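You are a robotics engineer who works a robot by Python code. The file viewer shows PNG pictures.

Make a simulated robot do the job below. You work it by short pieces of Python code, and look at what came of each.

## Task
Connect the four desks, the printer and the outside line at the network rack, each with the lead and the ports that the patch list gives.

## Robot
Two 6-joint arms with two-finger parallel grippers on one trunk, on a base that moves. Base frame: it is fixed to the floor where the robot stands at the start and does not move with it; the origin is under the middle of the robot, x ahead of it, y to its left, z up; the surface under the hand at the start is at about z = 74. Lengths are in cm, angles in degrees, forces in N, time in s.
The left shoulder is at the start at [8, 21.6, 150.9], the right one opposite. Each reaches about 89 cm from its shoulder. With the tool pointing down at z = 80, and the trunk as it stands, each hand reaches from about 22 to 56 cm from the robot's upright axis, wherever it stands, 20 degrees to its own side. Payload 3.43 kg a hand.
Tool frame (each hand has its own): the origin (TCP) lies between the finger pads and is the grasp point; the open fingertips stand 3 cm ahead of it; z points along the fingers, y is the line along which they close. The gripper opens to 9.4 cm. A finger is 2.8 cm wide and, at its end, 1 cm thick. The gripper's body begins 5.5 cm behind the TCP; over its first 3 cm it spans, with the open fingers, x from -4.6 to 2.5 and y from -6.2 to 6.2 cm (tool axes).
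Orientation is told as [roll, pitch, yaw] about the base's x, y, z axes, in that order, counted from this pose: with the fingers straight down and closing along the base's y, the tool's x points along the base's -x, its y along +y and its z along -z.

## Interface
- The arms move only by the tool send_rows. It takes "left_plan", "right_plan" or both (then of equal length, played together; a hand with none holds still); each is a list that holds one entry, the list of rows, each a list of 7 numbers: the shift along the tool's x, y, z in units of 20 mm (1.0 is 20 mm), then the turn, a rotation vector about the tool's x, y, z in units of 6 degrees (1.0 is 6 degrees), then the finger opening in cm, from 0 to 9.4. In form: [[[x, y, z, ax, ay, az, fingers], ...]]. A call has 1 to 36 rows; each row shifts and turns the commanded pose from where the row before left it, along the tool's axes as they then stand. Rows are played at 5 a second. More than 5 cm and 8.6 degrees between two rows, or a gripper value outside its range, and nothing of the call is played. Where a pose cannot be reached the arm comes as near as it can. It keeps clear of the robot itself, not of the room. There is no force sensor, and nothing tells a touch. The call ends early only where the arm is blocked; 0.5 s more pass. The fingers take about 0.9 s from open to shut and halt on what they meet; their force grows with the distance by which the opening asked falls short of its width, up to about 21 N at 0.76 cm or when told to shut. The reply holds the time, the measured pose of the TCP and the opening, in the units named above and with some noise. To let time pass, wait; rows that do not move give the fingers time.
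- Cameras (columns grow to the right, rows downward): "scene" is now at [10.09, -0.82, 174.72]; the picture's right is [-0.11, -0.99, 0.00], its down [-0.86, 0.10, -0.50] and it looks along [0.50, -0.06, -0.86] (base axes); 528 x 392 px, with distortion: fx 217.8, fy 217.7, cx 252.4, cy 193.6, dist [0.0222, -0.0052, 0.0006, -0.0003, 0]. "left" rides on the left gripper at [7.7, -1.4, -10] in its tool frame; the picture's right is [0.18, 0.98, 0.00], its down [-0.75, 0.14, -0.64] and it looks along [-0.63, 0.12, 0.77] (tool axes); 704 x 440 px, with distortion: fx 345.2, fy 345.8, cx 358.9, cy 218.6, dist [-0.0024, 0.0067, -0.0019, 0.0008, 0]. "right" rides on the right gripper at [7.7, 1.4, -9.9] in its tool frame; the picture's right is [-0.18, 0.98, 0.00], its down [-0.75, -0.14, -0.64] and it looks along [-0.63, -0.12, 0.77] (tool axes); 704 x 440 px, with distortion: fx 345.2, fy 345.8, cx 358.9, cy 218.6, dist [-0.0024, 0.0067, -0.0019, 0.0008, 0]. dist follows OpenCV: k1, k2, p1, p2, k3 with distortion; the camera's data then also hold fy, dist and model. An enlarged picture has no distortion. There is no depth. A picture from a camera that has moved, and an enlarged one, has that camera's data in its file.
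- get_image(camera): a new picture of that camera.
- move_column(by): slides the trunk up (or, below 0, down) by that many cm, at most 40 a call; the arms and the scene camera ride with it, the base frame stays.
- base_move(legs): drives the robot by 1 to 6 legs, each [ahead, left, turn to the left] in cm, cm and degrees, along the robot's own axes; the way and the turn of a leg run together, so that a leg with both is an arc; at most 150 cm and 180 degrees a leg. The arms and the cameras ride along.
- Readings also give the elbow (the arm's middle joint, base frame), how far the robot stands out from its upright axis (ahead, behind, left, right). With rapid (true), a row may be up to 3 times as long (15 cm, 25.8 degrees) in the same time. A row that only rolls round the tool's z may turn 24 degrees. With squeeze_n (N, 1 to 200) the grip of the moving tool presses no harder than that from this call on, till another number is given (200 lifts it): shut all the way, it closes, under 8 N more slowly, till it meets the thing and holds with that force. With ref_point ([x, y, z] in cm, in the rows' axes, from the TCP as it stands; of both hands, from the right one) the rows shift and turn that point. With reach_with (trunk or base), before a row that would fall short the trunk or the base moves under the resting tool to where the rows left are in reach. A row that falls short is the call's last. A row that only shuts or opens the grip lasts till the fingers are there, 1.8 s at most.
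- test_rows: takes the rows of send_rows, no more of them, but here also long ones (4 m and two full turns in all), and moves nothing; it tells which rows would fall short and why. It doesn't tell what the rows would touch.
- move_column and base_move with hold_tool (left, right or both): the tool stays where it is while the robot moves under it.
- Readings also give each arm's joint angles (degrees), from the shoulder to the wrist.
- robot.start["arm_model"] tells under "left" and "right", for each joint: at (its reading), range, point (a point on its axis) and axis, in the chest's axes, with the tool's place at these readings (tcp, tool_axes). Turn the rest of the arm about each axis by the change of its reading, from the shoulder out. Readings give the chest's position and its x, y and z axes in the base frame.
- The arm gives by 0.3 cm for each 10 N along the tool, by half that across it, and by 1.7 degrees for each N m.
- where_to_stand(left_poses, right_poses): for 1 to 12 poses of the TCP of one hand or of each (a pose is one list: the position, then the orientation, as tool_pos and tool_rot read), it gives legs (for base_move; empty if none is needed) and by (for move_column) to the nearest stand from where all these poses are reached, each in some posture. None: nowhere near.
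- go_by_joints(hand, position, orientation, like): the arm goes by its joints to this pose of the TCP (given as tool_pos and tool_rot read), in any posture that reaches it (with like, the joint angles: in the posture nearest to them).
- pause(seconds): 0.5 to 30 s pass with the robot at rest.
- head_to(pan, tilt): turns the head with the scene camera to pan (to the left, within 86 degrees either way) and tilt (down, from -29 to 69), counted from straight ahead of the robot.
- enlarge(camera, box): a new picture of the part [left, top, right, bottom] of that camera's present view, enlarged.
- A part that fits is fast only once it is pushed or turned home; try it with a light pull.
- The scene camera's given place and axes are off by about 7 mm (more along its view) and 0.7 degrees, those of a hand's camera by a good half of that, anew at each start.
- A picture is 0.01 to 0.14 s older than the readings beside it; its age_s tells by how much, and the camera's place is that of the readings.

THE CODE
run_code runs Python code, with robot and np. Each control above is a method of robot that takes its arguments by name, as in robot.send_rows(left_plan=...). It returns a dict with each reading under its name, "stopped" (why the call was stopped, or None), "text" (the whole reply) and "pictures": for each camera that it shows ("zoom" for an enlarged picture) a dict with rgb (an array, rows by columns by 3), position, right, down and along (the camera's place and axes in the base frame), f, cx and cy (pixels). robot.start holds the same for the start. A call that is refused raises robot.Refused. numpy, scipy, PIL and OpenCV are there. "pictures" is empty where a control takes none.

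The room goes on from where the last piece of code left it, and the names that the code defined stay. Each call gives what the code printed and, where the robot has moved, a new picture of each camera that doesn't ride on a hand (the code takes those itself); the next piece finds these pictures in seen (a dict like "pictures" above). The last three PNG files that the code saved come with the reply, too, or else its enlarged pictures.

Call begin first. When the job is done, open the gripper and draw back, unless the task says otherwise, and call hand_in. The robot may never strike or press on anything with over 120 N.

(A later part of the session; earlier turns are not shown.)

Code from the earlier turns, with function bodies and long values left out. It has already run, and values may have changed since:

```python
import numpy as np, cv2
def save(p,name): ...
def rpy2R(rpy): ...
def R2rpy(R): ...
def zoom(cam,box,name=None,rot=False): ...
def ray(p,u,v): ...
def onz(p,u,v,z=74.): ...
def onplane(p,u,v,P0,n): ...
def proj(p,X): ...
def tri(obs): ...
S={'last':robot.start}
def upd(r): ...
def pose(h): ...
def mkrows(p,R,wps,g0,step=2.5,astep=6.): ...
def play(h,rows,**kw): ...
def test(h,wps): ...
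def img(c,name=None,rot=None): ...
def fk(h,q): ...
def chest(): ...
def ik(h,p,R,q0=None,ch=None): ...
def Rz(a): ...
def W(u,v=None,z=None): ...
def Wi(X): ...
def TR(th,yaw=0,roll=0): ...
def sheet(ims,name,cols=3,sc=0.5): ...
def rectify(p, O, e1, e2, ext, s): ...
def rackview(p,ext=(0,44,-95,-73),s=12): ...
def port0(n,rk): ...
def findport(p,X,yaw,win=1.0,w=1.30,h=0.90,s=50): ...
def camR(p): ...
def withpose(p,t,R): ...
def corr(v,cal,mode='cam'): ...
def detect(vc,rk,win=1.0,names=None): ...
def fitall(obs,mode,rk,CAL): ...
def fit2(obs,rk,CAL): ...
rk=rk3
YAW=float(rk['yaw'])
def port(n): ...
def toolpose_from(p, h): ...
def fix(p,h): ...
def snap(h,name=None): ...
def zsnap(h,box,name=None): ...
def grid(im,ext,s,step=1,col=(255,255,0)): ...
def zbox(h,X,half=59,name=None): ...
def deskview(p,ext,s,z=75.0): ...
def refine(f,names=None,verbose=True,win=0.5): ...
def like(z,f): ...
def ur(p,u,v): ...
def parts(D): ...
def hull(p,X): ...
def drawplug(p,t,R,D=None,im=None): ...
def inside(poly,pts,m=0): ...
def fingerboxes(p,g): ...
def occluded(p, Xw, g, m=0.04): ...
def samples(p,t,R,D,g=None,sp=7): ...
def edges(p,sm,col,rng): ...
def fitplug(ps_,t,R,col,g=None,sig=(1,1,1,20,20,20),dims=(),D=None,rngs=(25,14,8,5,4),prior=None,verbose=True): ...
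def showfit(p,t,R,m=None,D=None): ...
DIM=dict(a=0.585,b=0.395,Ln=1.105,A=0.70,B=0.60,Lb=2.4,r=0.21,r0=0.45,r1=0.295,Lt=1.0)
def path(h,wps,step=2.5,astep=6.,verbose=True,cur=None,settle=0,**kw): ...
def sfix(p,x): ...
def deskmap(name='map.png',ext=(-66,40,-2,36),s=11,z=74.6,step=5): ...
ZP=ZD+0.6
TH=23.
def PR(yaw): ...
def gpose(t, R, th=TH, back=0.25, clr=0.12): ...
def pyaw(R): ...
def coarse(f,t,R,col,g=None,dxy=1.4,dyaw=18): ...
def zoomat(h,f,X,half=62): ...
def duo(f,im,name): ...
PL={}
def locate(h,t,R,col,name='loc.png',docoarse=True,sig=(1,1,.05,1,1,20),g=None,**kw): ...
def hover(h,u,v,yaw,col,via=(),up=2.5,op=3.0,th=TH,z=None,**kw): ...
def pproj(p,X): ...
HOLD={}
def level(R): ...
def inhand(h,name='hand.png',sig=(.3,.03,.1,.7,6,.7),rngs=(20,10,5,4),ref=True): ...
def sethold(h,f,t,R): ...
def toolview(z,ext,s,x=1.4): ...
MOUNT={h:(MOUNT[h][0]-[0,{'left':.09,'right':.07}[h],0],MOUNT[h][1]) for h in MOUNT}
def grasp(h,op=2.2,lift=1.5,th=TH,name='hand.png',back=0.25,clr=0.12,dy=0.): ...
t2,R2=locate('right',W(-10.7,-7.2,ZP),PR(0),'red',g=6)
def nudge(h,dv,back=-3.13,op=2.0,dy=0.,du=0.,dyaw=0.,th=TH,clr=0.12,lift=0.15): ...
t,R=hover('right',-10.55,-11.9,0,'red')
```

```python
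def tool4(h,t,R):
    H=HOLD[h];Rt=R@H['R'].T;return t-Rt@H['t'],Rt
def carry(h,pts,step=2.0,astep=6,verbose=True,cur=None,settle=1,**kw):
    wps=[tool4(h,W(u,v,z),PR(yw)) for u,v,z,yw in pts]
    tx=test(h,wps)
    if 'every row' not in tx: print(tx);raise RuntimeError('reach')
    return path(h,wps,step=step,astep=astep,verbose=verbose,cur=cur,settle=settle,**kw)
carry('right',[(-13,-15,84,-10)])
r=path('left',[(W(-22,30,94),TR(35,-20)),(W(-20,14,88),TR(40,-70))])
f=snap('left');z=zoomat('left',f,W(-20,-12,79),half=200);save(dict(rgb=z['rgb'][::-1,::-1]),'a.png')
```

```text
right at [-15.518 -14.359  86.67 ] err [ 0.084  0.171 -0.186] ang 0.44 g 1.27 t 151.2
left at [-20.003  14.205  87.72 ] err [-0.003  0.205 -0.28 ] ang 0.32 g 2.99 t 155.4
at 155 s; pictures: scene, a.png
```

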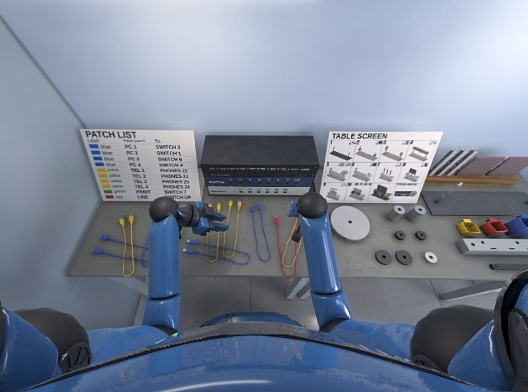

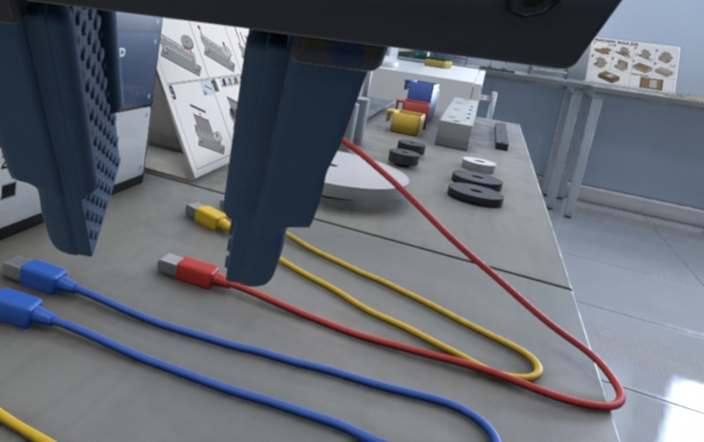

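```python
r=path('left',[(W(-22,30,94),TR(35,-20),9.4),(W(-25,45,94),TR(35,10))],verbose=False)
carry('right',[(-16,-22,82,-30),(-22,-29,80,-50)])
p=zoom('scene',[240,180,350,290],'a.png')
f,t,R,z,info=inhand('right')
```

```text
right at [-23.869 -26.986  83.02 ] err [-0.179 -0.018  0.164] ang 0.45 g 1.27 t 161.3
in hand: dx [-0.205 -0.009  0.111 -0.02   1.849 -0.834] n 41 med 0.17 | plug [-22.373 -28.86   80.243] [ -0.215   1.579 -51.074]
at 161 s; pictures: scene, a.png, hand.png
```

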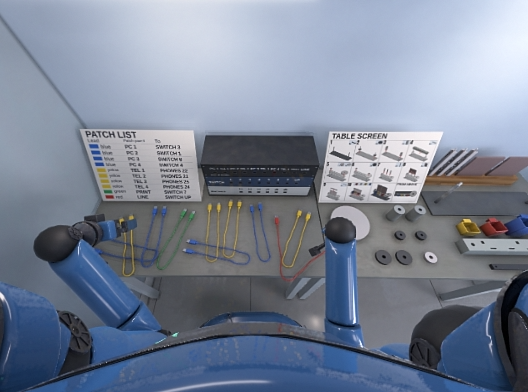

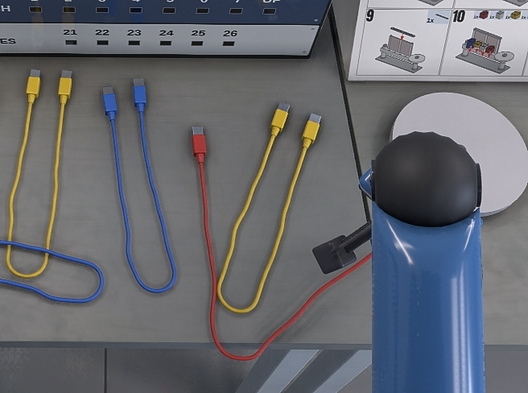

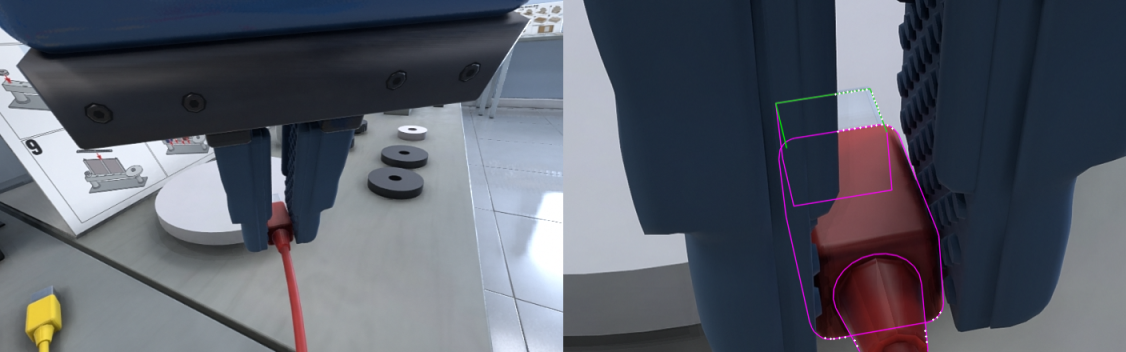

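```python
def place(h,u,v,yw,op=2.4,up=3.5,z=None,via=()):
    z=z or ZP
    carry(h,list(via)+[(u,v,z+1.2,yw)],verbose=False)
    f=refine(snap(h),verbose=False);p,Rt=tool4(h,W(u,v,z+0.05),PR(yw))
    path(h,[(p,Rt)],cur=(f['tp'],f['tR']),step=.5,verbose=False,settle=1)
    play(h,[[0,0,0,0,0,0,op]]);play(h,[[0,0,0,0,0,0,op]])
    path(h,[(p+[0,0,up],Rt)],cur=(p,Rt),step=1.2,verbose=False,settle=1)
    return locate(h,W(u,v,z),PR(yw),HOLD[h]['col'],g=op)
t,R=place('right',-26,-31,-65)
```

```text
coarse 40.0 [-26.063 -30.962  74.645] [  0.   0. -68.]
plug [-26.003 -31.01   74.611] [ -0.916   1.973 -67.64 ] n 152 med 0.17
at 165 s; pictures: scene, loc.png
```

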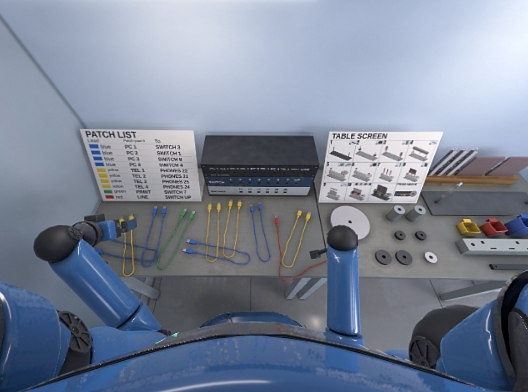

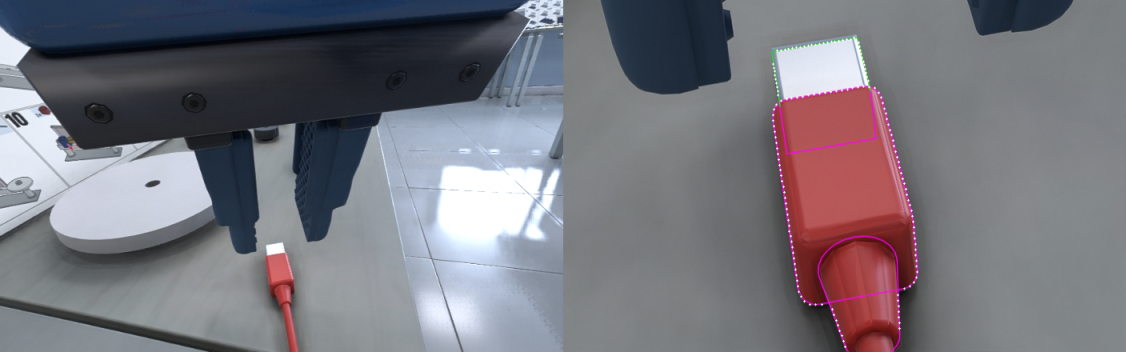

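```python
def up_via(h,dz=6):
    p,R=pose(h);return (p+[0,0,dz],R)
t,R=hover('right',-11.05,-7.3,2,'red',via=[up_via('right',4)],name='a.png')
grasp('right',op=2.4,lift=2)
t,R=place('right',-21,-28.5,-58,via=[(-12,-10,80,-5),(-15,-20,80,-30),(-20,-27,78,-55)])
```

```text
right at [-13.749  -7.22   80.06 ] err [0.01  0.175 0.086] ang 0.34 g 2.98 t 168.7
coarse 40.0 [-11.129  -7.36   74.645] [0. 0. 2.]
plug [-11.106  -7.289  74.641] [0.228 0.007 3.066] n 152 med 0.15
down err [ 0.006 -0.     0.072]
grip 1.3
in hand: dx [ 0.033  0.029 -0.007  0.057  0.652  1.045] n 41 med 0.41 | plug [-11.073  -7.284  74.634] [-0.15   0.683  3.8  ]
  rel to nominal [-0.032  0.029 -0.071]
in hand: dx [ 0.003  0.003 -0.001  0.034 -0.032 -0.102] n 41 med 0.33 | plug [-11.15   -7.305  76.659] [-0.113  0.645  3.687]
coarse 40.0 [-21.    -28.5    74.645] [  0.   0. -58.]
plug [-20.924 -28.602  74.538] [  0.425  -0.122 -58.403] n 153 med 0.19
at 179 s; pictures: scene, a.png, hand.png, loc.png
```

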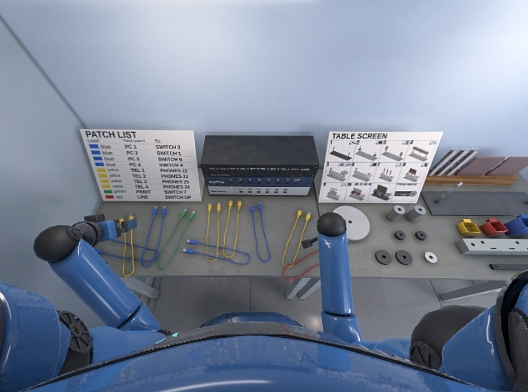

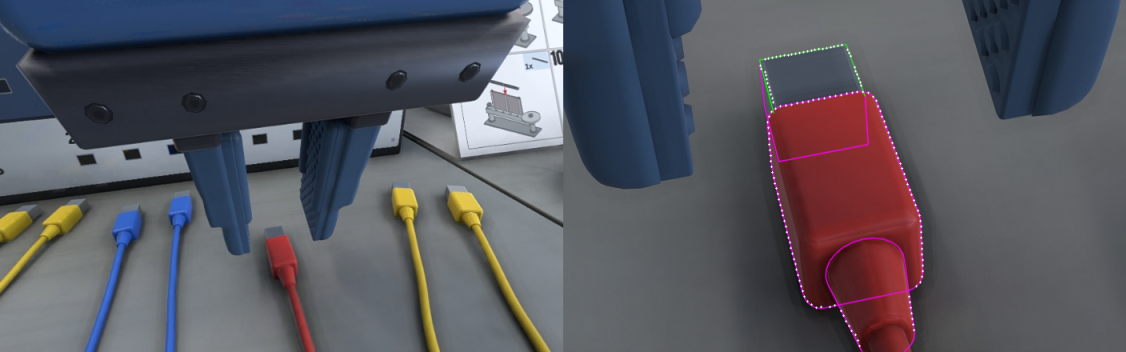

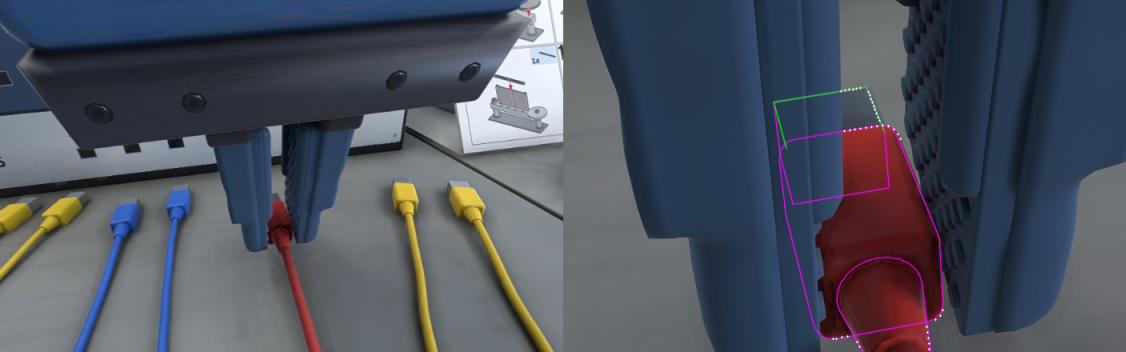

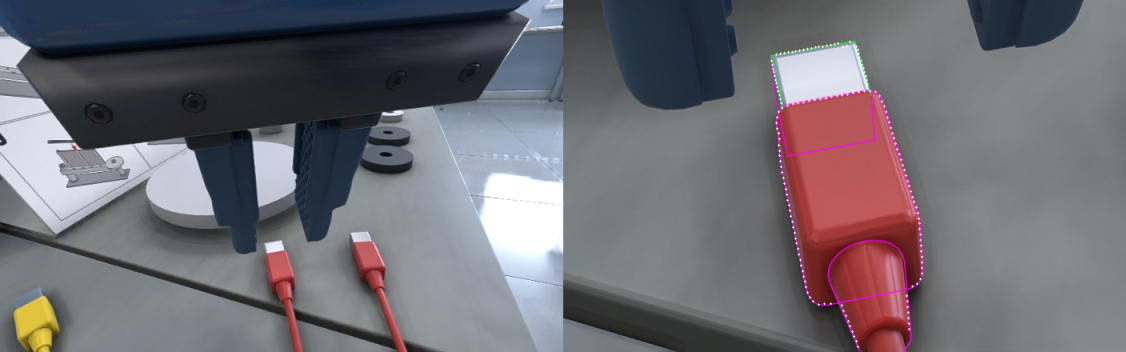

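```python
t,R=hover('right',-7.5,-16.8,-27,'yellow',via=[up_via('right',3)],name='a.png')
grasp('right',op=2.3,lift=2.5)
pt=port('P25');print(pt)
carry('right',[(-6.5,-12,pt[2]+.5,-10),(-3.5,pt[1],pt[2],0)])
f,t,R,z,info=inhand('right')
```

```text
right at [ -9.632 -15.617  79.99 ] err [ 0.283 -0.048  0.016] ang 0.4 g 3.0 t 181.5
coarse 38.8 [ -7.776 -17.465  74.645] [  0.   0. -24.]
plug [ -7.792 -17.421  74.648] [  0.666  -0.055 -23.169] n 155 med 0.25
down err [ 0.019  0.016 -0.083]
grip 1.3
in hand: dx [ 0.014 -0.019 -0.     0.03  -0.067 -0.065] n 40 med 0.14 | plug [ -7.787 -17.443  74.648] [ -0.302   0.159 -23.376]
  rel to nominal [-0.022 -0.019  0.088]
in hand: dx [ 0.001 -0.    -0.001 -0.004 -0.166 -0.037] n 37 med 0.07 | plug [ -7.822 -17.431  77.226] [ -0.271  -0.013 -23.346]
[-0.    -7.6   77.506]
right at [-6.122 -7.671 80.36 ] err [ 0.057 -0.087  0.102] ang 0.31 g 1.3 t 187.5
in hand: dx [-0.007  0.038 -0.001  0.012  0.349  0.584] n 38 med 0.15 | plug [-3.468 -7.571 77.589] [0.191 0.398 0.804]
at 187 s; pictures: scene, a.png, hand.png
```

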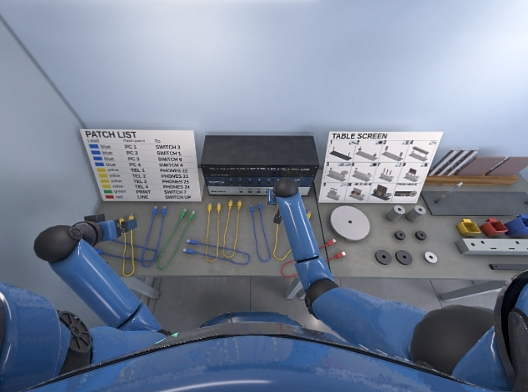

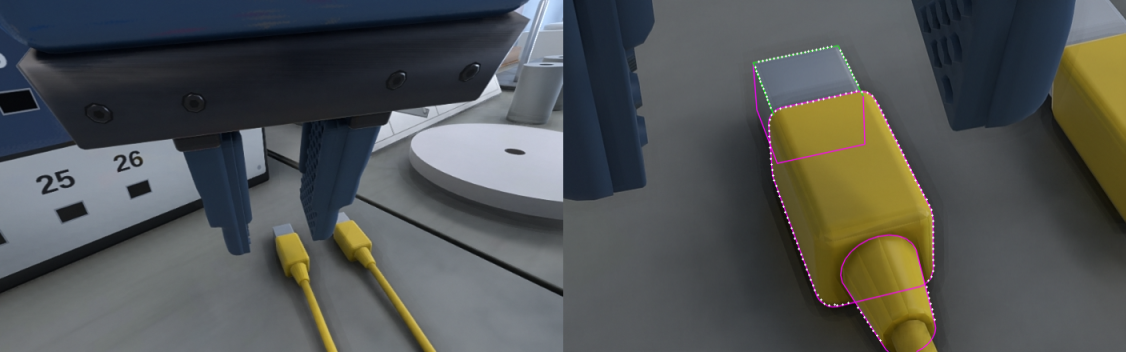

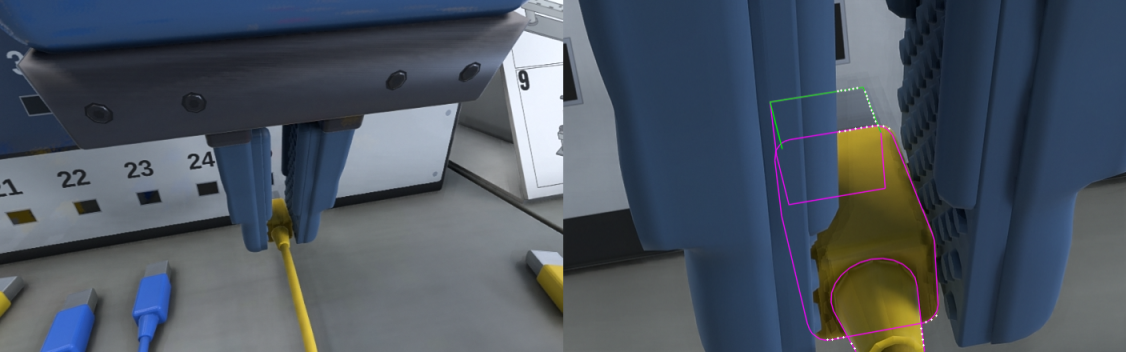

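```python
def state(h,verbose=False):
    f=refine(snap(h),verbose=verbose);H=HOLD[h]
    return f,f['tp']+f['tR']@H['t'],f['tR']@H['R']
def align(h,n,u=-1.75,tol=0.04,it=5,off=(0,0)):
    pt=port(n)+[0,*off]
    for i in range(it+1):
        f,t,R=state(h);e=Wi(t+R@[1.2,0,0])-[u+1.2,pt[1],pt[2]];a=pyaw(R)
        print('  align e',e,'ang',a.round(2))
        if (abs(e[0])<.15 and np.abs(e[1:]).max()<tol and np.abs(a).max()<.6) or i==it: return f,t,R
        p,Rt=tool4(h,W(u,pt[1],pt[2]),PR(0))
        if abs(e[0])<.15 and np.abs(a).max()<.6: p=f['tp']-Rz(YAW)@(e*[0,.8,.8]);Rt=f['tR']
        path(h,[(p,Rt)],cur=(f['tp'],f['tR']),step=.7,verbose=False,settle=1)
def push(h,d,step=.25,settle=1):
    p,R=pose(h);path(h,[(p+Rz(YAW)@np.array(d if np.ndim(d) else [d,0,0]),R)],step=step,verbose=False,settle=settle)
def report(h,n,name=None):
    f,t,R=state(h);pt=port(n)
    z=zoomat(h,f,t+R@[-0.6,0,0.3],half=72)
    print('  shoulder',Wi(t)-pt,'ang',pyaw(R).round(2),'g',S['last'][h+'_grip_width'])
    if name: duo(f,showfit(z,t,R),name)
    return f,t,R,z
state('right',True)
align('right','P25')
report('right','P25','a.png')
push('right',0.9)
report('right','P25','b.png');
```

```text
refine ['P21', 'P22', 'P23', 'P24'] [ 0.011  0.03  -0.017  0.071  0.012 -0.064] rms 0.04
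  align e [-1.711 -0.005  0.083] ang [0.18 0.05 0.22]
  align e [0.03  0.076 0.012] ang [-0.13 -0.26 -0.12]
  align e [0.015 0.065 0.03 ] ang [-0.12 -0.26 -0.12]
  align e [-0.069 -0.033 -0.038] ang [-0.14 -0.21 -0.16]
  shoulder [-1.824 -0.026 -0.038] ang [-0.14 -0.21 -0.16] g 1.3
  shoulder [-1.006 -0.022  0.009] ang [-0.08 -0.2  -0.06] g 1.3
at 191 s; pictures: scene, a.png, b.png
```

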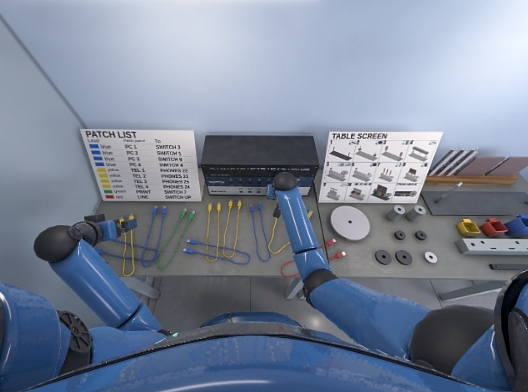

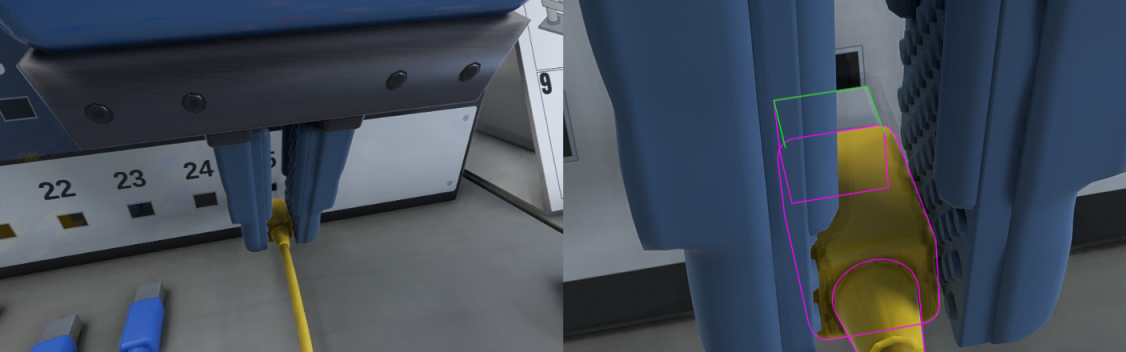

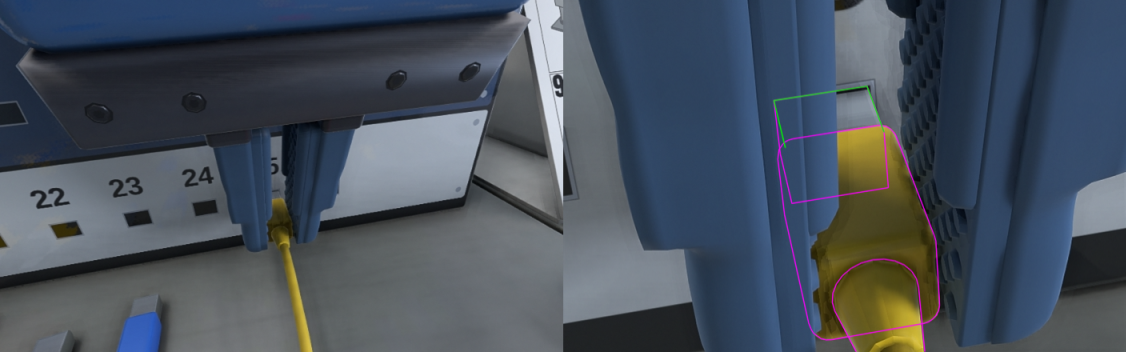

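```python
for i in range(5):
    push('right',0.25)
    print(i,end='');f,t,R,z=report('right','P25','a.png' if i==2 else 'b.png')
f,t,R,z,info=inhand('right',name=None)
```

```text
0  shoulder [-0.822 -0.005  0.004] ang [-0.06 -0.21  0.01] g 1.3
1  shoulder [-0.585 -0.006  0.013] ang [-0.05 -0.14  0.02] g 1.3
2  shoulder [-0.501 -0.008  0.024] ang [-0.09 -0.03 -0.03] g 1.3
3  shoulder [-0.387 -0.005  0.023] ang [-0.1   0.21  0.  ] g 1.3
4  shoulder [-0.013 -0.007  0.021] ang [-0.08  0.11 -0.02] g 1.3
in hand: dx [ 0.008 -0.088  0.007 -0.034 -1.024 -1.661] n 32 med 0.45 | plug [-0.004 -7.695 77.534] [-0.104 -0.917 -1.68 ]
at 193 s; pictures: scene, a.png, b.png
```

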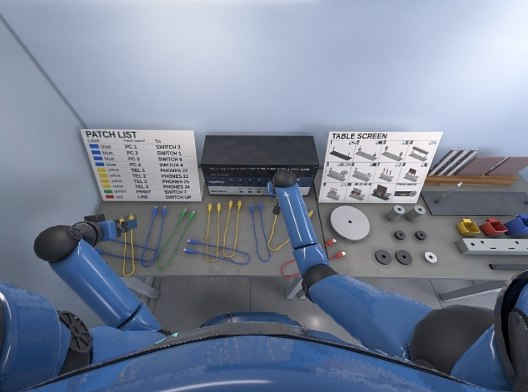

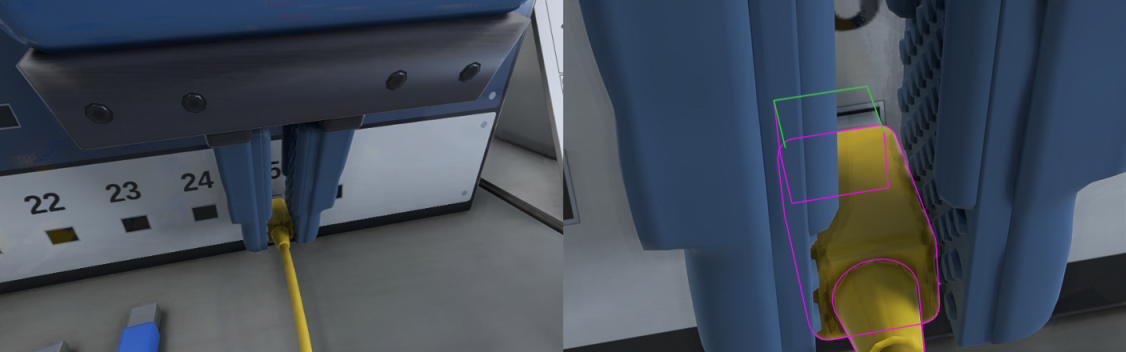

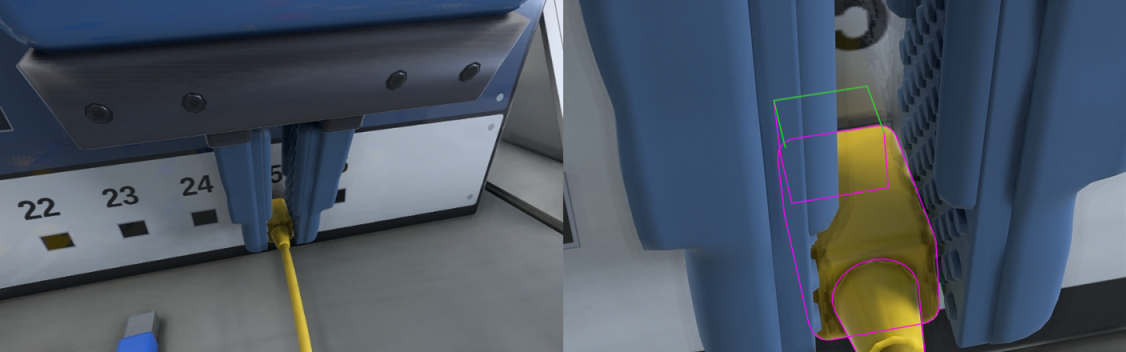

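```python
push('right',0.1);report('right','P25')
push('right',-0.43);report('right','P25')
push('right',-0.15);report('right','P25')
push('right',-0.1);report('right','P25')
push('right',0.5);report('right','P25')
push('right',-0.2);report('right','P25')
def release(h,n,op=2.3,name='a.png',back=1.5,up=2.8):
    play(h,[[0,0,0,0,0,0,op]]);play(h,[[0,0,0,0,0,0,op]])
    p,R=pose(h);path(h,[(p+Rz(YAW)@[-.4,0,1.0],R),(p+Rz(YAW)@[-back,0,up],R)],step=1,verbose=False,settle=1)
    return check(h,n,HOLD[h]['col'],name,g=op)
def check(h,n,col,name='a.png',g=None):
    f=refine(snap(h),verbose=False);t=W(port(n));R=PR(0)
    z=zoomat(h,f,t+R@[-1.0,0,0.1],half=72)
    old=DIM['Ln'];DIM['Ln']=0.02
    try:
        t,R,info=fitplug([z],t,R,col,g=g,sig=(.5,.05,.02,1,1,1),rngs=(20,10,5,4),verbose=False)
        im=showfit(z,t,R,info['M'][0])
    finally: DIM['Ln']=old
    print(n,'seated: shoulder',Wi(t)-port(n),pyaw(R).round(1),'n',info['n'],'med',round(info['med'],2))
    if name: duo(f,im,name)
release('right','P25')
```

```text
shoulder [ 0.036 -0.009  0.022] ang [-0.08  0.2  -0.02] g 1.3
  shoulder [ 0.044 -0.009  0.02 ] ang [-0.06 -0.25  0.04] g 1.3
  shoulder [ 0.045 -0.008  0.015] ang [-0.02 -0.42  0.05] g 1.3
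  shoulder [ 0.038 -0.009  0.012] ang [ 0.02 -0.6   0.01] g 1.3
  shoulder [ 0.028 -0.012  0.024] ang [-0.05 -0.14 -0.04] g 1.3
  shoulder [ 0.038 -0.011  0.021] ang [-0.05 -0.22  0.01] g 1.3
P25 seated: shoulder [ 0.023 -0.009  0.036] [-0.1 -0.1  0.1] n 99 med 0.19
at 200 s; pictures: scene, a.png
```

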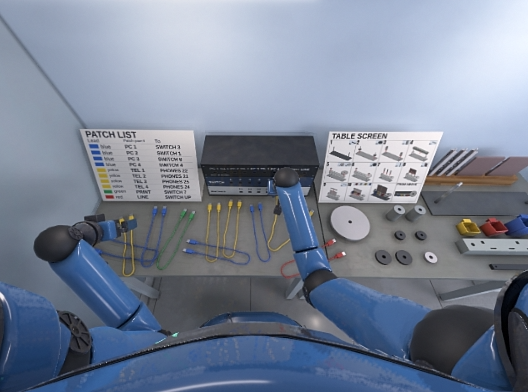

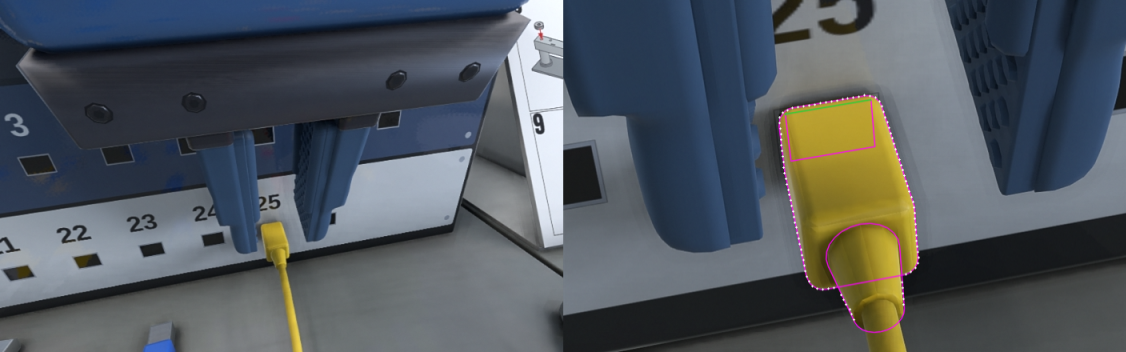

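```python
DONE={'P25':'yellow'}
import os
def rm(*ns):
    for n in ns:
        if os.path.exists(n): os.remove(n)
t,R=hover('right',-4.55,-0.5,3,'blue',via=[(pose('right')[0]+Rz(YAW)@[-2,0,1],pose('right')[1])])
grasp('right',op=2.3,lift=1.0)
t,R=place('right',-15,-2.0,0,via=[(-8,-1.2,76,0)])
t,R=hover('right',-5.7,3.1,5,'blue',via=[up_via('right',1)])
grasp('right',op=2.3,lift=1.0)
t,R=place('right',-15,2.0,0,via=[(-8,2.7,76,0)])
path('right',[up_via('right',8),(W(-22,-38,94),TR(35))],step=3.5,verbose=False)
rm('hand.png','loc.png');deskmap()
```

```text
right at [-7.204 -0.505 80.09 ] err [0.053 0.136 0.116] ang 0.41 g 3.0 t 201.2
coarse 39.6 [-4.566 -0.717 74.645] [ 0.  0. -0.]
plug [-4.57  -0.58  74.652] [ 0.351 -0.079  3.128] n 154 med 0.17
down err [ 0.001 -0.057 -0.021]
grip 1.3
in hand: dx [-0.077 -0.019  0.003 -0.05  -0.169 -0.051] n 39 med 0.1 | plug [-4.645 -0.626 74.655] [ 0.342 -0.131  3.338]
  rel to nominal [-0.013 -0.019 -0.032]
in hand: dx [ 0.001 -0.     0.001 -0.019 -0.02  -0.061] n 41 med 0.08 | plug [-4.631 -0.616 75.611] [ 0.29  -0.094  3.264]
coarse 40.0 [-14.931  -2.009  74.645] [0. 0. 0.]
plug [-14.904  -1.952  74.652] [0.313 0.052 0.575] n 154 med 0.17
right at [-8.307  2.88  79.68 ] err [ 0.094  0.016 -0.294] ang 0.43 g 3.0 t 212.1
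coarse 0.9 [-5.901  4.766 74.645] [ 0.  0. 14.]
plug [-5.799  4.641 74.645] [0.001 0.056 9.617] n 15 med 0.02
down err [-0.106 -0.083  0.017]
grip 0.0
in hand: dx [ 0.     0.145 -0.001 -0.002 -0.005 -0.01 ] n 5 med 1.27 | plug [-5.809  4.7   74.645] [-0.015  0.231  9.838]
  rel to nominal [ 0.073  0.145 -0.012]
Traceback (most recent call last):
  File "code41", line 11, in <module>
    grasp('right',op=2.3,lift=1.0)
    ~~~~~^^^^^^^^^^^^^^^^^^^^^^^^^
  File "code30", line 24, in grasp
    if not 1.0<r[h+'_grip_width']<1.6: raise RuntimeError('bad grip')
                                       ^^^^^^^^^^^^^^^^^^^^^^^^^^^^^^
RuntimeError: bad grip
at 215 s; pictures: scene, loc.png, hand.png
```

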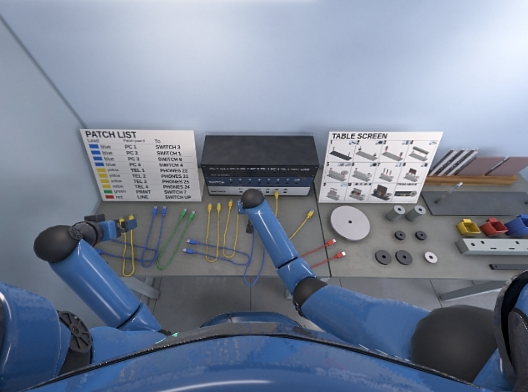

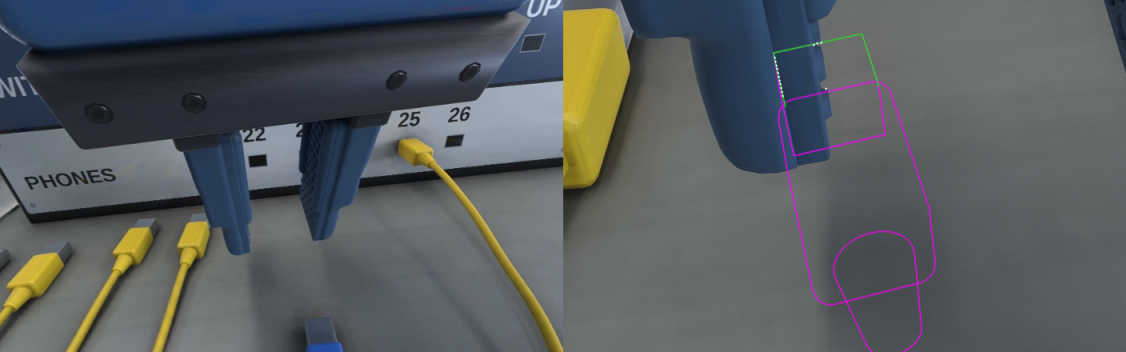

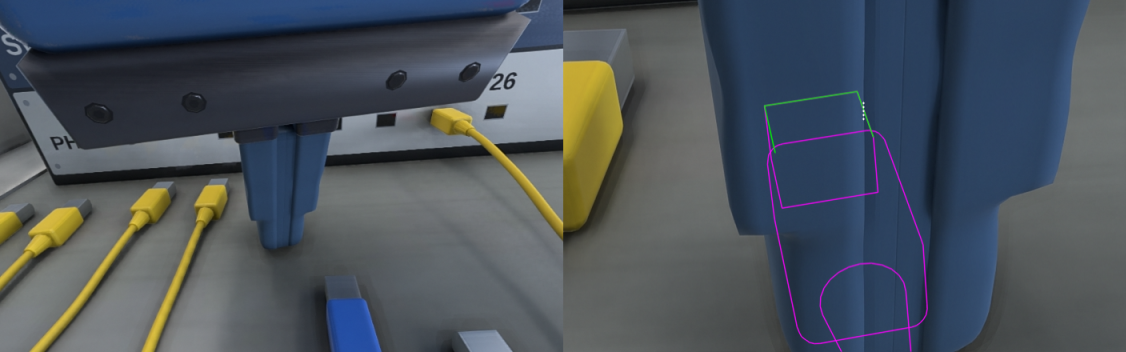

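```python
def locate(h,t,R,col,name='loc.png',docoarse=True,sig=(1,1,.05,1,1,20),g=None,strict=True,**kw):
    f=refine(snap(h),verbose=False);sc=99
    if docoarse:
        sc,t,R=coarse(f,t,R,col,**kw)
    z=zoomat(h,f,t+R@[-1.0,0,0.1],half=72)
    try: t,R,info=fitplug([z],t,R,col,g=g,sig=sig,rngs=(20,10,5,4),verbose=False)
    except ValueError: info=dict(n=0,med=9,M=[[]])
    print('plug',Wi(t),pyaw(R).round(1),'score',round(sc,1),'n',info['n'],'med',round(info['med'],2))
    bad=sc<25 or info['n']<100 or info['med']>.6 or np.abs(pyaw(R)[:2]).max()>4
    if name or bad: duo(f,showfit(z,t,R,info['M'][0]),name or 'loc.png')
    PL[h]=dict(t=t,R=R,col=col,f=f)
    if bad and strict: raise RuntimeError('poor fit')
    return t,R
def place(h,u,v,yw,op=2.4,up=3.5,z=None,via=(),name=None):
    z=z or ZP
    carry(h,list(via)+[(u,v,z+1.2,yw)],verbose=False)
    f=refine(snap(h),verbose=False);p,Rt=tool4(h,W(u,v,z+0.05),PR(yw))
    path(h,[(p,Rt)],cur=(f['tp'],f['tR']),step=.5,verbose=False,settle=1)
    play(h,[[0,0,0,0,0,0,op]]);play(h,[[0,0,0,0,0,0,op]])
    path(h,[(p+[0,0,up],Rt)],cur=(p,Rt),step=1.2,verbose=False,settle=1)
    return locate(h,W(u,v,z),PR(yw),HOLD[h]['col'],g=op,name=name,strict=False)
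HOME={'right':(W(-22,-38,94),TR(35)),'left':(W(-25,45,94),TR(35,10))}
def home(h,up=8,back=0):
    p,R=pose(h);z=max(p[2]+up*0,0)
    path(h,[(p+Rz(YAW)@[-back,0,max(2,min(up,96-p[2]))],R),HOME[h]],step=3.5,verbose=False)
home('right',12)
deskmap()
```

```text
at 219 s; pictures: scene, map.png
```

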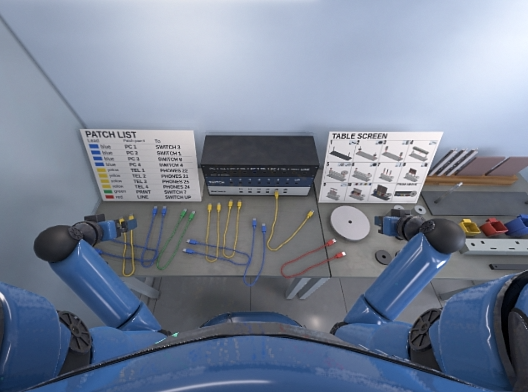

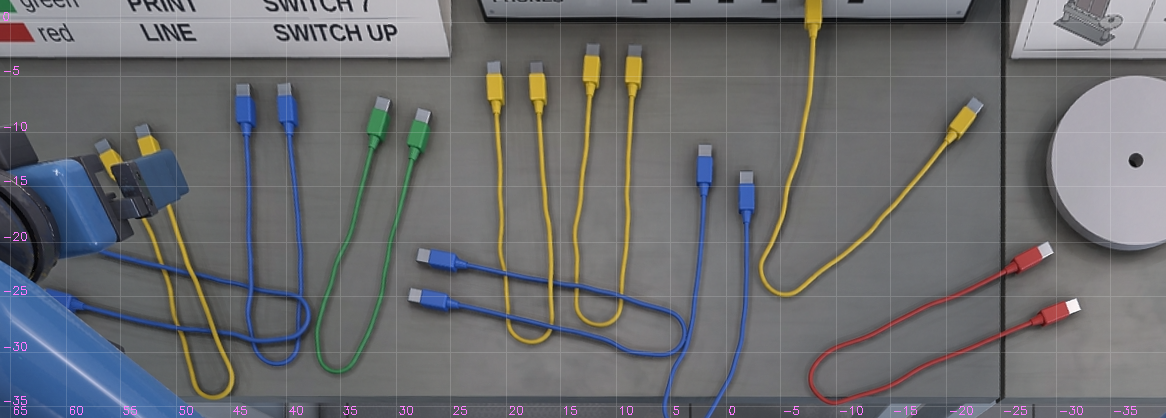

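```python
def pick(h,u,v,yaw,col,op=2.3,lift=2.0,dy=0,via=(),name=None,**kw):
    hover(h,u,v,yaw,col,via=via,name=None,**kw);grasp(h,op=op,lift=lift,dy=dy,name=name or 'hand.png')
    if not name: rm('hand.png')
pick('right',-14.9,-1.95,0,'blue',via=[(W(-18,-8,88),TR(25))])
place('right',-16.2,-27.1,-50,via=[(-13,-4,80,-5),(-11,-14,81,-25),(-15,-25,78,-48)])
home('right',12);deskmap(ext=(-35,45,-2,40),s=10)
```

```text
right at [-17.562  -2.071  79.87 ] err [ 0.049 -0.121 -0.104] ang 0.53 g 3.01 t 223.0
plug [-14.948  -2.031  74.709] [0.3 0.2 0.4] score 39.8 n 155 med 0.14
down err [-0.039 -0.038  0.024]
grip 1.27
in hand: dx [-0.041  0.008 -0.073  0.038  0.273  0.203] n 37 med 0.24 | plug [-14.989  -2.077  74.636] [-0.201 -0.019  0.476]
  rel to nominal [-0.023  0.008 -0.09 ]
in hand: dx [ 0.001  0.003  0.002  0.019  0.018 -0.015] n 38 med 0.2 | plug [-15.126  -2.087  76.756] [-0.249  0.017  0.472]
plug [-16.066 -27.155  74.697] [ -0.   -0.1 -53.1] score 40.0 n 155 med 0.19
at 237 s; pictures: scene, map.png
```

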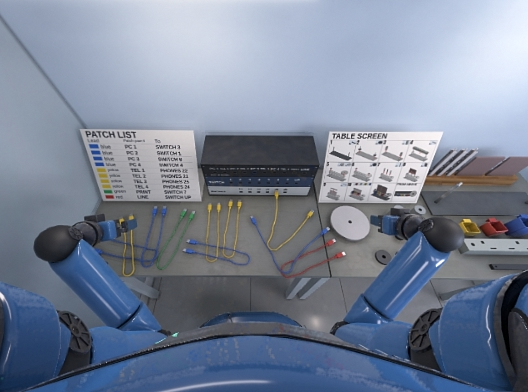

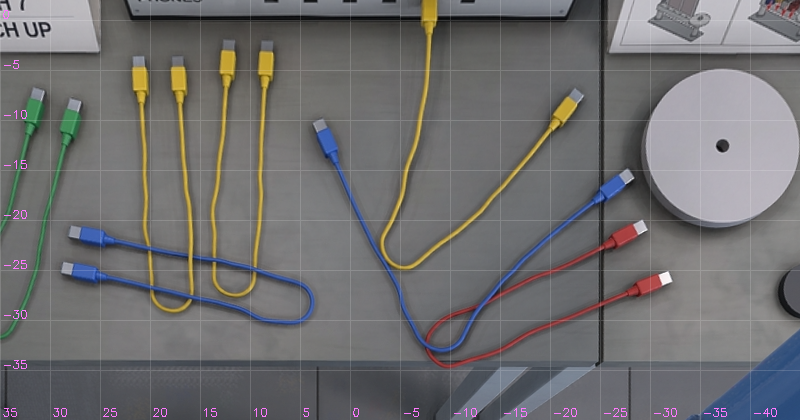

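```python
pick('right',-11.2,2.2,24,'blue',via=[(W(-18,-8,88),TR(25))])
place('right',-13.2,-23.8,-48,via=[(-11,0,81,15),(-9,-11,82,-20),(-12.5,-22,78,-45)])
home('right',12);deskmap(ext=(-35,45,-2,40),s=10)
```

```text
right at [-13.755   1.134  80.01 ] err [-0.079  0.037  0.036] ang 0.44 g 2.99 t 241.6
plug [-11.286   2.662  74.644] [ 0.1 -0.  23.9] score 40.0 n 152 med 0.21
down err [ 0.117 -0.14  -0.075]
grip 1.3
in hand: dx [-0.017 -0.018  0.003 -0.018  0.251 -0.174] n 41 med 0.13 | plug [-11.237   2.507  74.647] [ 0.112  0.169 23.542]
  rel to nominal [-0.151 -0.018  0.076]
in hand: dx [-0.002  0.     0.002 -0.018  0.076 -0.056] n 41 med 0.09 | plug [-11.229   2.522  76.602] [ 0.141  0.22  23.474]
plug [-13.182 -23.94   74.643] [  0.4  -0.  -47.9] score 40.0 n 156 med 0.15
at 256 s; pictures: scene, map.png
```

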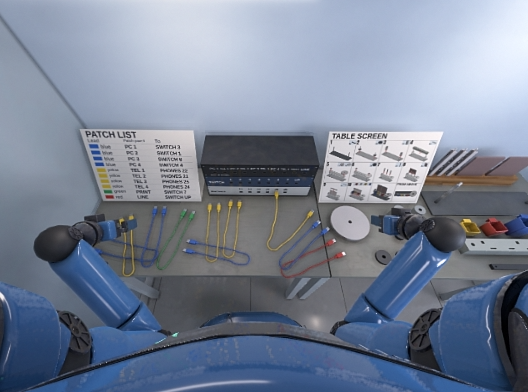

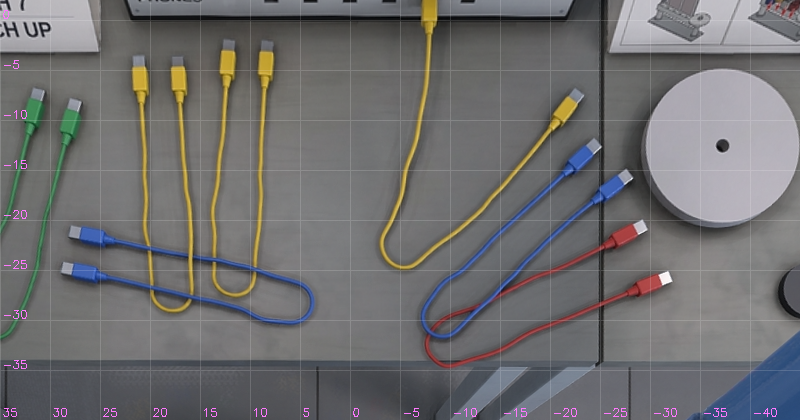

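```python
def align(h,n,u=-1.75,tol=0.045,it=5,off=(0,0)):
    pt=port(n)+[0,*off]
    for i in range(it+1):
        f,t,R=state(h);e=Wi(t+R@[1.2,0,0])-[u+1.2,pt[1],pt[2]];a=pyaw(R)
        if (abs(e[0])<.2 and np.abs(e[1:]).max()<tol and np.abs(a).max()<.7) or i==it:
            print('aligned',i,e,a.round(2));return f,t,R
        p,Rt=tool4(h,W(u,pt[1],pt[2]),PR(0))
        if abs(e[0])<.2 and np.abs(a).max()<.7: p=f['tp']-Rz(YAW)@(e*[0,.9,.9]);Rt=f['tR']
        path(h,[(p,Rt)],cur=(f['tp'],f['tR']),step=.7,verbose=False,settle=1)
def depth(h,n):
    f,t,R=state(h);return (Wi(t)-port(n))
def slipcheck(h,name=None):
    # pitch and shift of the plug in the fingers since the grasp
    f,t,R,z,info=inhand(h,name=name,sig=(.04,.02,.03,.3,3,.3));x=info['x']
    return f,t,R,z,info
def plug_in(h,n,off=(0,0),name='a.png',rel=True,**kw):
    f,t,R,z,info=slipcheck(h);x=info['x']
    nd=len(detect(f,rk,win=.5));print('ports seen',nd)
    if abs(x[4])>2.0 or np.abs(x[:3]).max()>.12 or info['n']<20 or nd<2:
        duo(f,showfit(z,t,R,info['M'][0]),name);raise RuntimeError('check hold')
    f,t,R=align(h,n,off=off);cmd=Wi(t)[0]
    push(h,-0.8-cmd);cmd=-0.8;d=depth(h,n);print('entered',d)
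    if d[0]<-1.05:
        report(h,n,name);push(h,-1.0);raise RuntimeError('blocked at the mouth')
    push(h,0.4-cmd);cmd=0.4;d=depth(h,n);print('pushed',d)
    while d[0]<-0.06 and cmd<0.8:
        push(h,0.15);cmd+=.15;d=depth(h,n);print('pushed more',d)
    f,t,R,z,info=slipcheck(h)
    push(h,-0.22-cmd);d2=depth(h,n);print('pulled',d2)
    push(h,0.27)
    if d2[0]<-0.08: report(h,n,name);raise RuntimeError('not latched')
    DONE[n]=HOLD[h]['col']
    if rel: release(h,n,name=name,**kw)
def approach(h,n,via=(),u=-3.5):
    pt=port(n);carry(h,list(via)+[(u,pt[1],pt[2],0)],verbose=False)
pick('right',-3.3,8.3,0,'yellow',via=[(W(-14,-8,90),TR(25))],lift=3)
approach('right','P24',via=[(-4,7,79,0),(-4,-3,79,0)])
plug_in('right','P24')
```

```text
right at [-6.033  8.438 79.9  ] err [-0.022  0.138 -0.074] ang 0.39 g 2.99 t 260.5
plug [-3.489  8.222 74.633] [-0.2  0.  -4. ] score 39.9 n 154 med 0.2
down err [ 0.036 -0.003  0.076]
grip 1.31
in hand: dx [ 0.004 -0.027  0.001  0.003 -0.163 -0.063] n 38 med 0.15 | plug [-3.486  8.208 74.634] [ 0.148 -0.058 -4.421]
  rel to nominal [ 0.082 -0.027 -0.05 ]
in hand: dx [-0.005  0.003  0.003 -0.019 -0.094 -0.078] n 38 med 0.15 | plug [-3.387  8.134 77.643] [ 0.134 -0.192 -4.455]
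in hand: dx [ 0.001 -0.001  0.002  0.002 -0.045 -0.026] n 37 med 0.1 | plug [-3.462 -3.532 77.521] [ 0.081 -0.199  0.352]
ports seen 4
aligned 3 [ 0.028 -0.035 -0.019] [ 0.11 -0.15 -0.13]
entered [-0.959 -0.005  0.015]
pushed [-0.003  0.024  0.021]
in hand: dx [ 0.004  0.002  0.004 -0.004 -0.489  0.019] n 26 med 0.2 | plug [ 0.001 -3.775 77.53 ] [ 0.037 -0.144 -0.191]
pulled [0.014 0.025 0.012]
P24 seated: shoulder [-0.022  0.027  0.037] [ 0.1 -0.1 -0.2] n 96 med 0.27
at 276 s; pictures: scene, a.png
```

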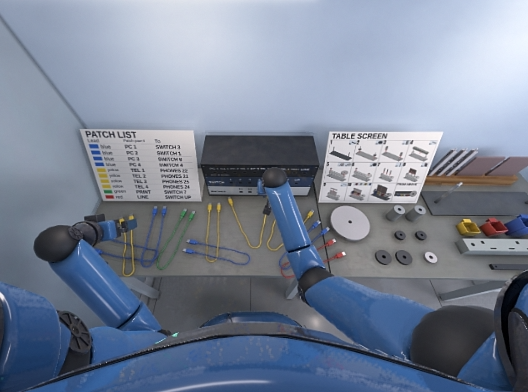

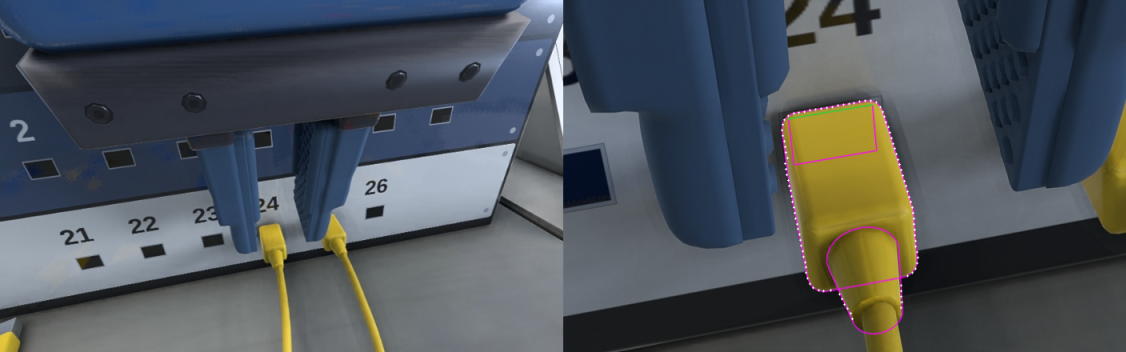

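```python
home('right',12,back=5);deskmap(ext=(-45,35,-2,38),s=10)
```

```text
at 279 s; pictures: scene, map.png
```

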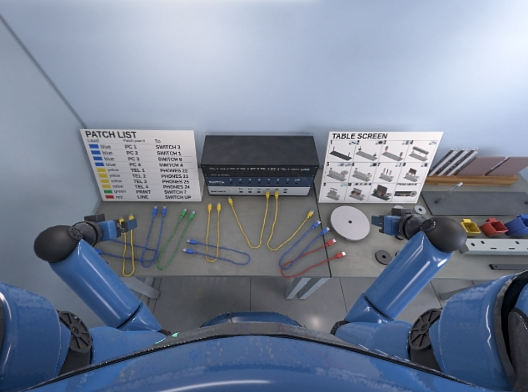

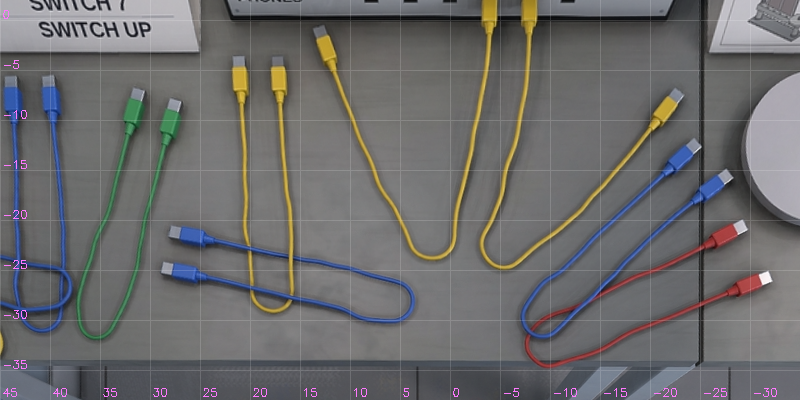

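```python
pick('right',-1.9,12.5,20,'yellow',via=[(W(-14,-8,92),TR(25)),(W(-8,10,86),TR(23,15))],lift=2)
place('right',-3.6,-19.3,-35,via=[(-5,10,82,15),(-6,0,85,0),(-6,-12,84,-20),(-4,-18.5,78,-33)])
pick('right',-4.9,17.0,0,'yellow',via=[up_via('right',8),(W(-10,14,88),TR(23))],lift=3)
approach('right','P22',via=[(-4.5,15,79,0),(-4,5,79,0)])
plug_in('right','P22')
home('right',12,back=5);deskmap(ext=(-66,35,-2,38),s=10)
```

```text
right at [-4.254 11.49  79.73 ] err [ 0.194 -0.083 -0.244] ang 0.51 g 2.98 t 284.6
plug [-2.033 12.615 74.612] [ 0.1 -0.1 19.8] score 40.0 n 156 med 0.28
down err [ 0.053 -0.01  -0.032]
grip 1.32
in hand: dx [ 0.006 -0.023  0.009 -0.076 -0.112 -0.052] n 38 med 0.13 | plug [-2.04  12.65  74.621] [ 0.105 -0.209 19.721]
  rel to nominal [ 0.032 -0.023  0.028]
in hand: dx [-0.003  0.002  0.001 -0.036 -0.1   -0.023] n 37 med 0.12 | plug [-1.911 12.566 76.624] [ 0.047 -0.346 19.702]
plug [ -3.722 -19.236  74.632] [  0.1   0.1 -42.9] score 40.0 n 155 med 0.16
right at [-7.498 16.896 79.89 ] err [ 0.113 -0.104 -0.084] ang 0.32 g 3.01 t 300.8
plug [-5.049 17.073 74.654] [ 0.4 -0.1  2.6] score 39.9 n 158 med 0.2
down err [ 0.049 -0.17  -0.033]
grip 1.31
in hand: dx [ 0.04  -0.017  0.002  0.005  0.006 -0.1  ] n 39 med 0.1 | plug [-5.001 16.914 74.656] [0.309 0.107 2.69 ]
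  rel to nominal [-0.045 -0.017 -0.009]
in hand: dx [-0.001  0.    -0.    -0.02   0.136 -0.051] n 39 med 0.1 | plug [-5.143 16.929 77.663] [0.367 0.223 2.756]
in hand: dx [-0.002 -0.001 -0.001 -0.005  0.1   -0.022] n 36 med 0.23 | plug [-3.432  3.757 77.348] [-0.163 -0.238 -0.033]
ports seen 2
aligned 2 [-0.037  0.002  0.018] [-0.16  0.3  -0.04]
entered [-0.867  0.024  0.042]
pushed [0.017 0.028 0.052]
in hand: dx [ 0.002 -0.104  0.004 -0.009 -0.908 -1.92 ] n 31 med 0.43 | plug [ 0.019  3.725 77.561] [ 0.198  0.042 -1.796]
pulled [0.018 0.028 0.041]
P22 seated: shoulder [0.071 0.013 0.004] [ 0.  -0.2  0.2] n 97 med 0.19
at 320 s; pictures: scene, a.png, map.png
```

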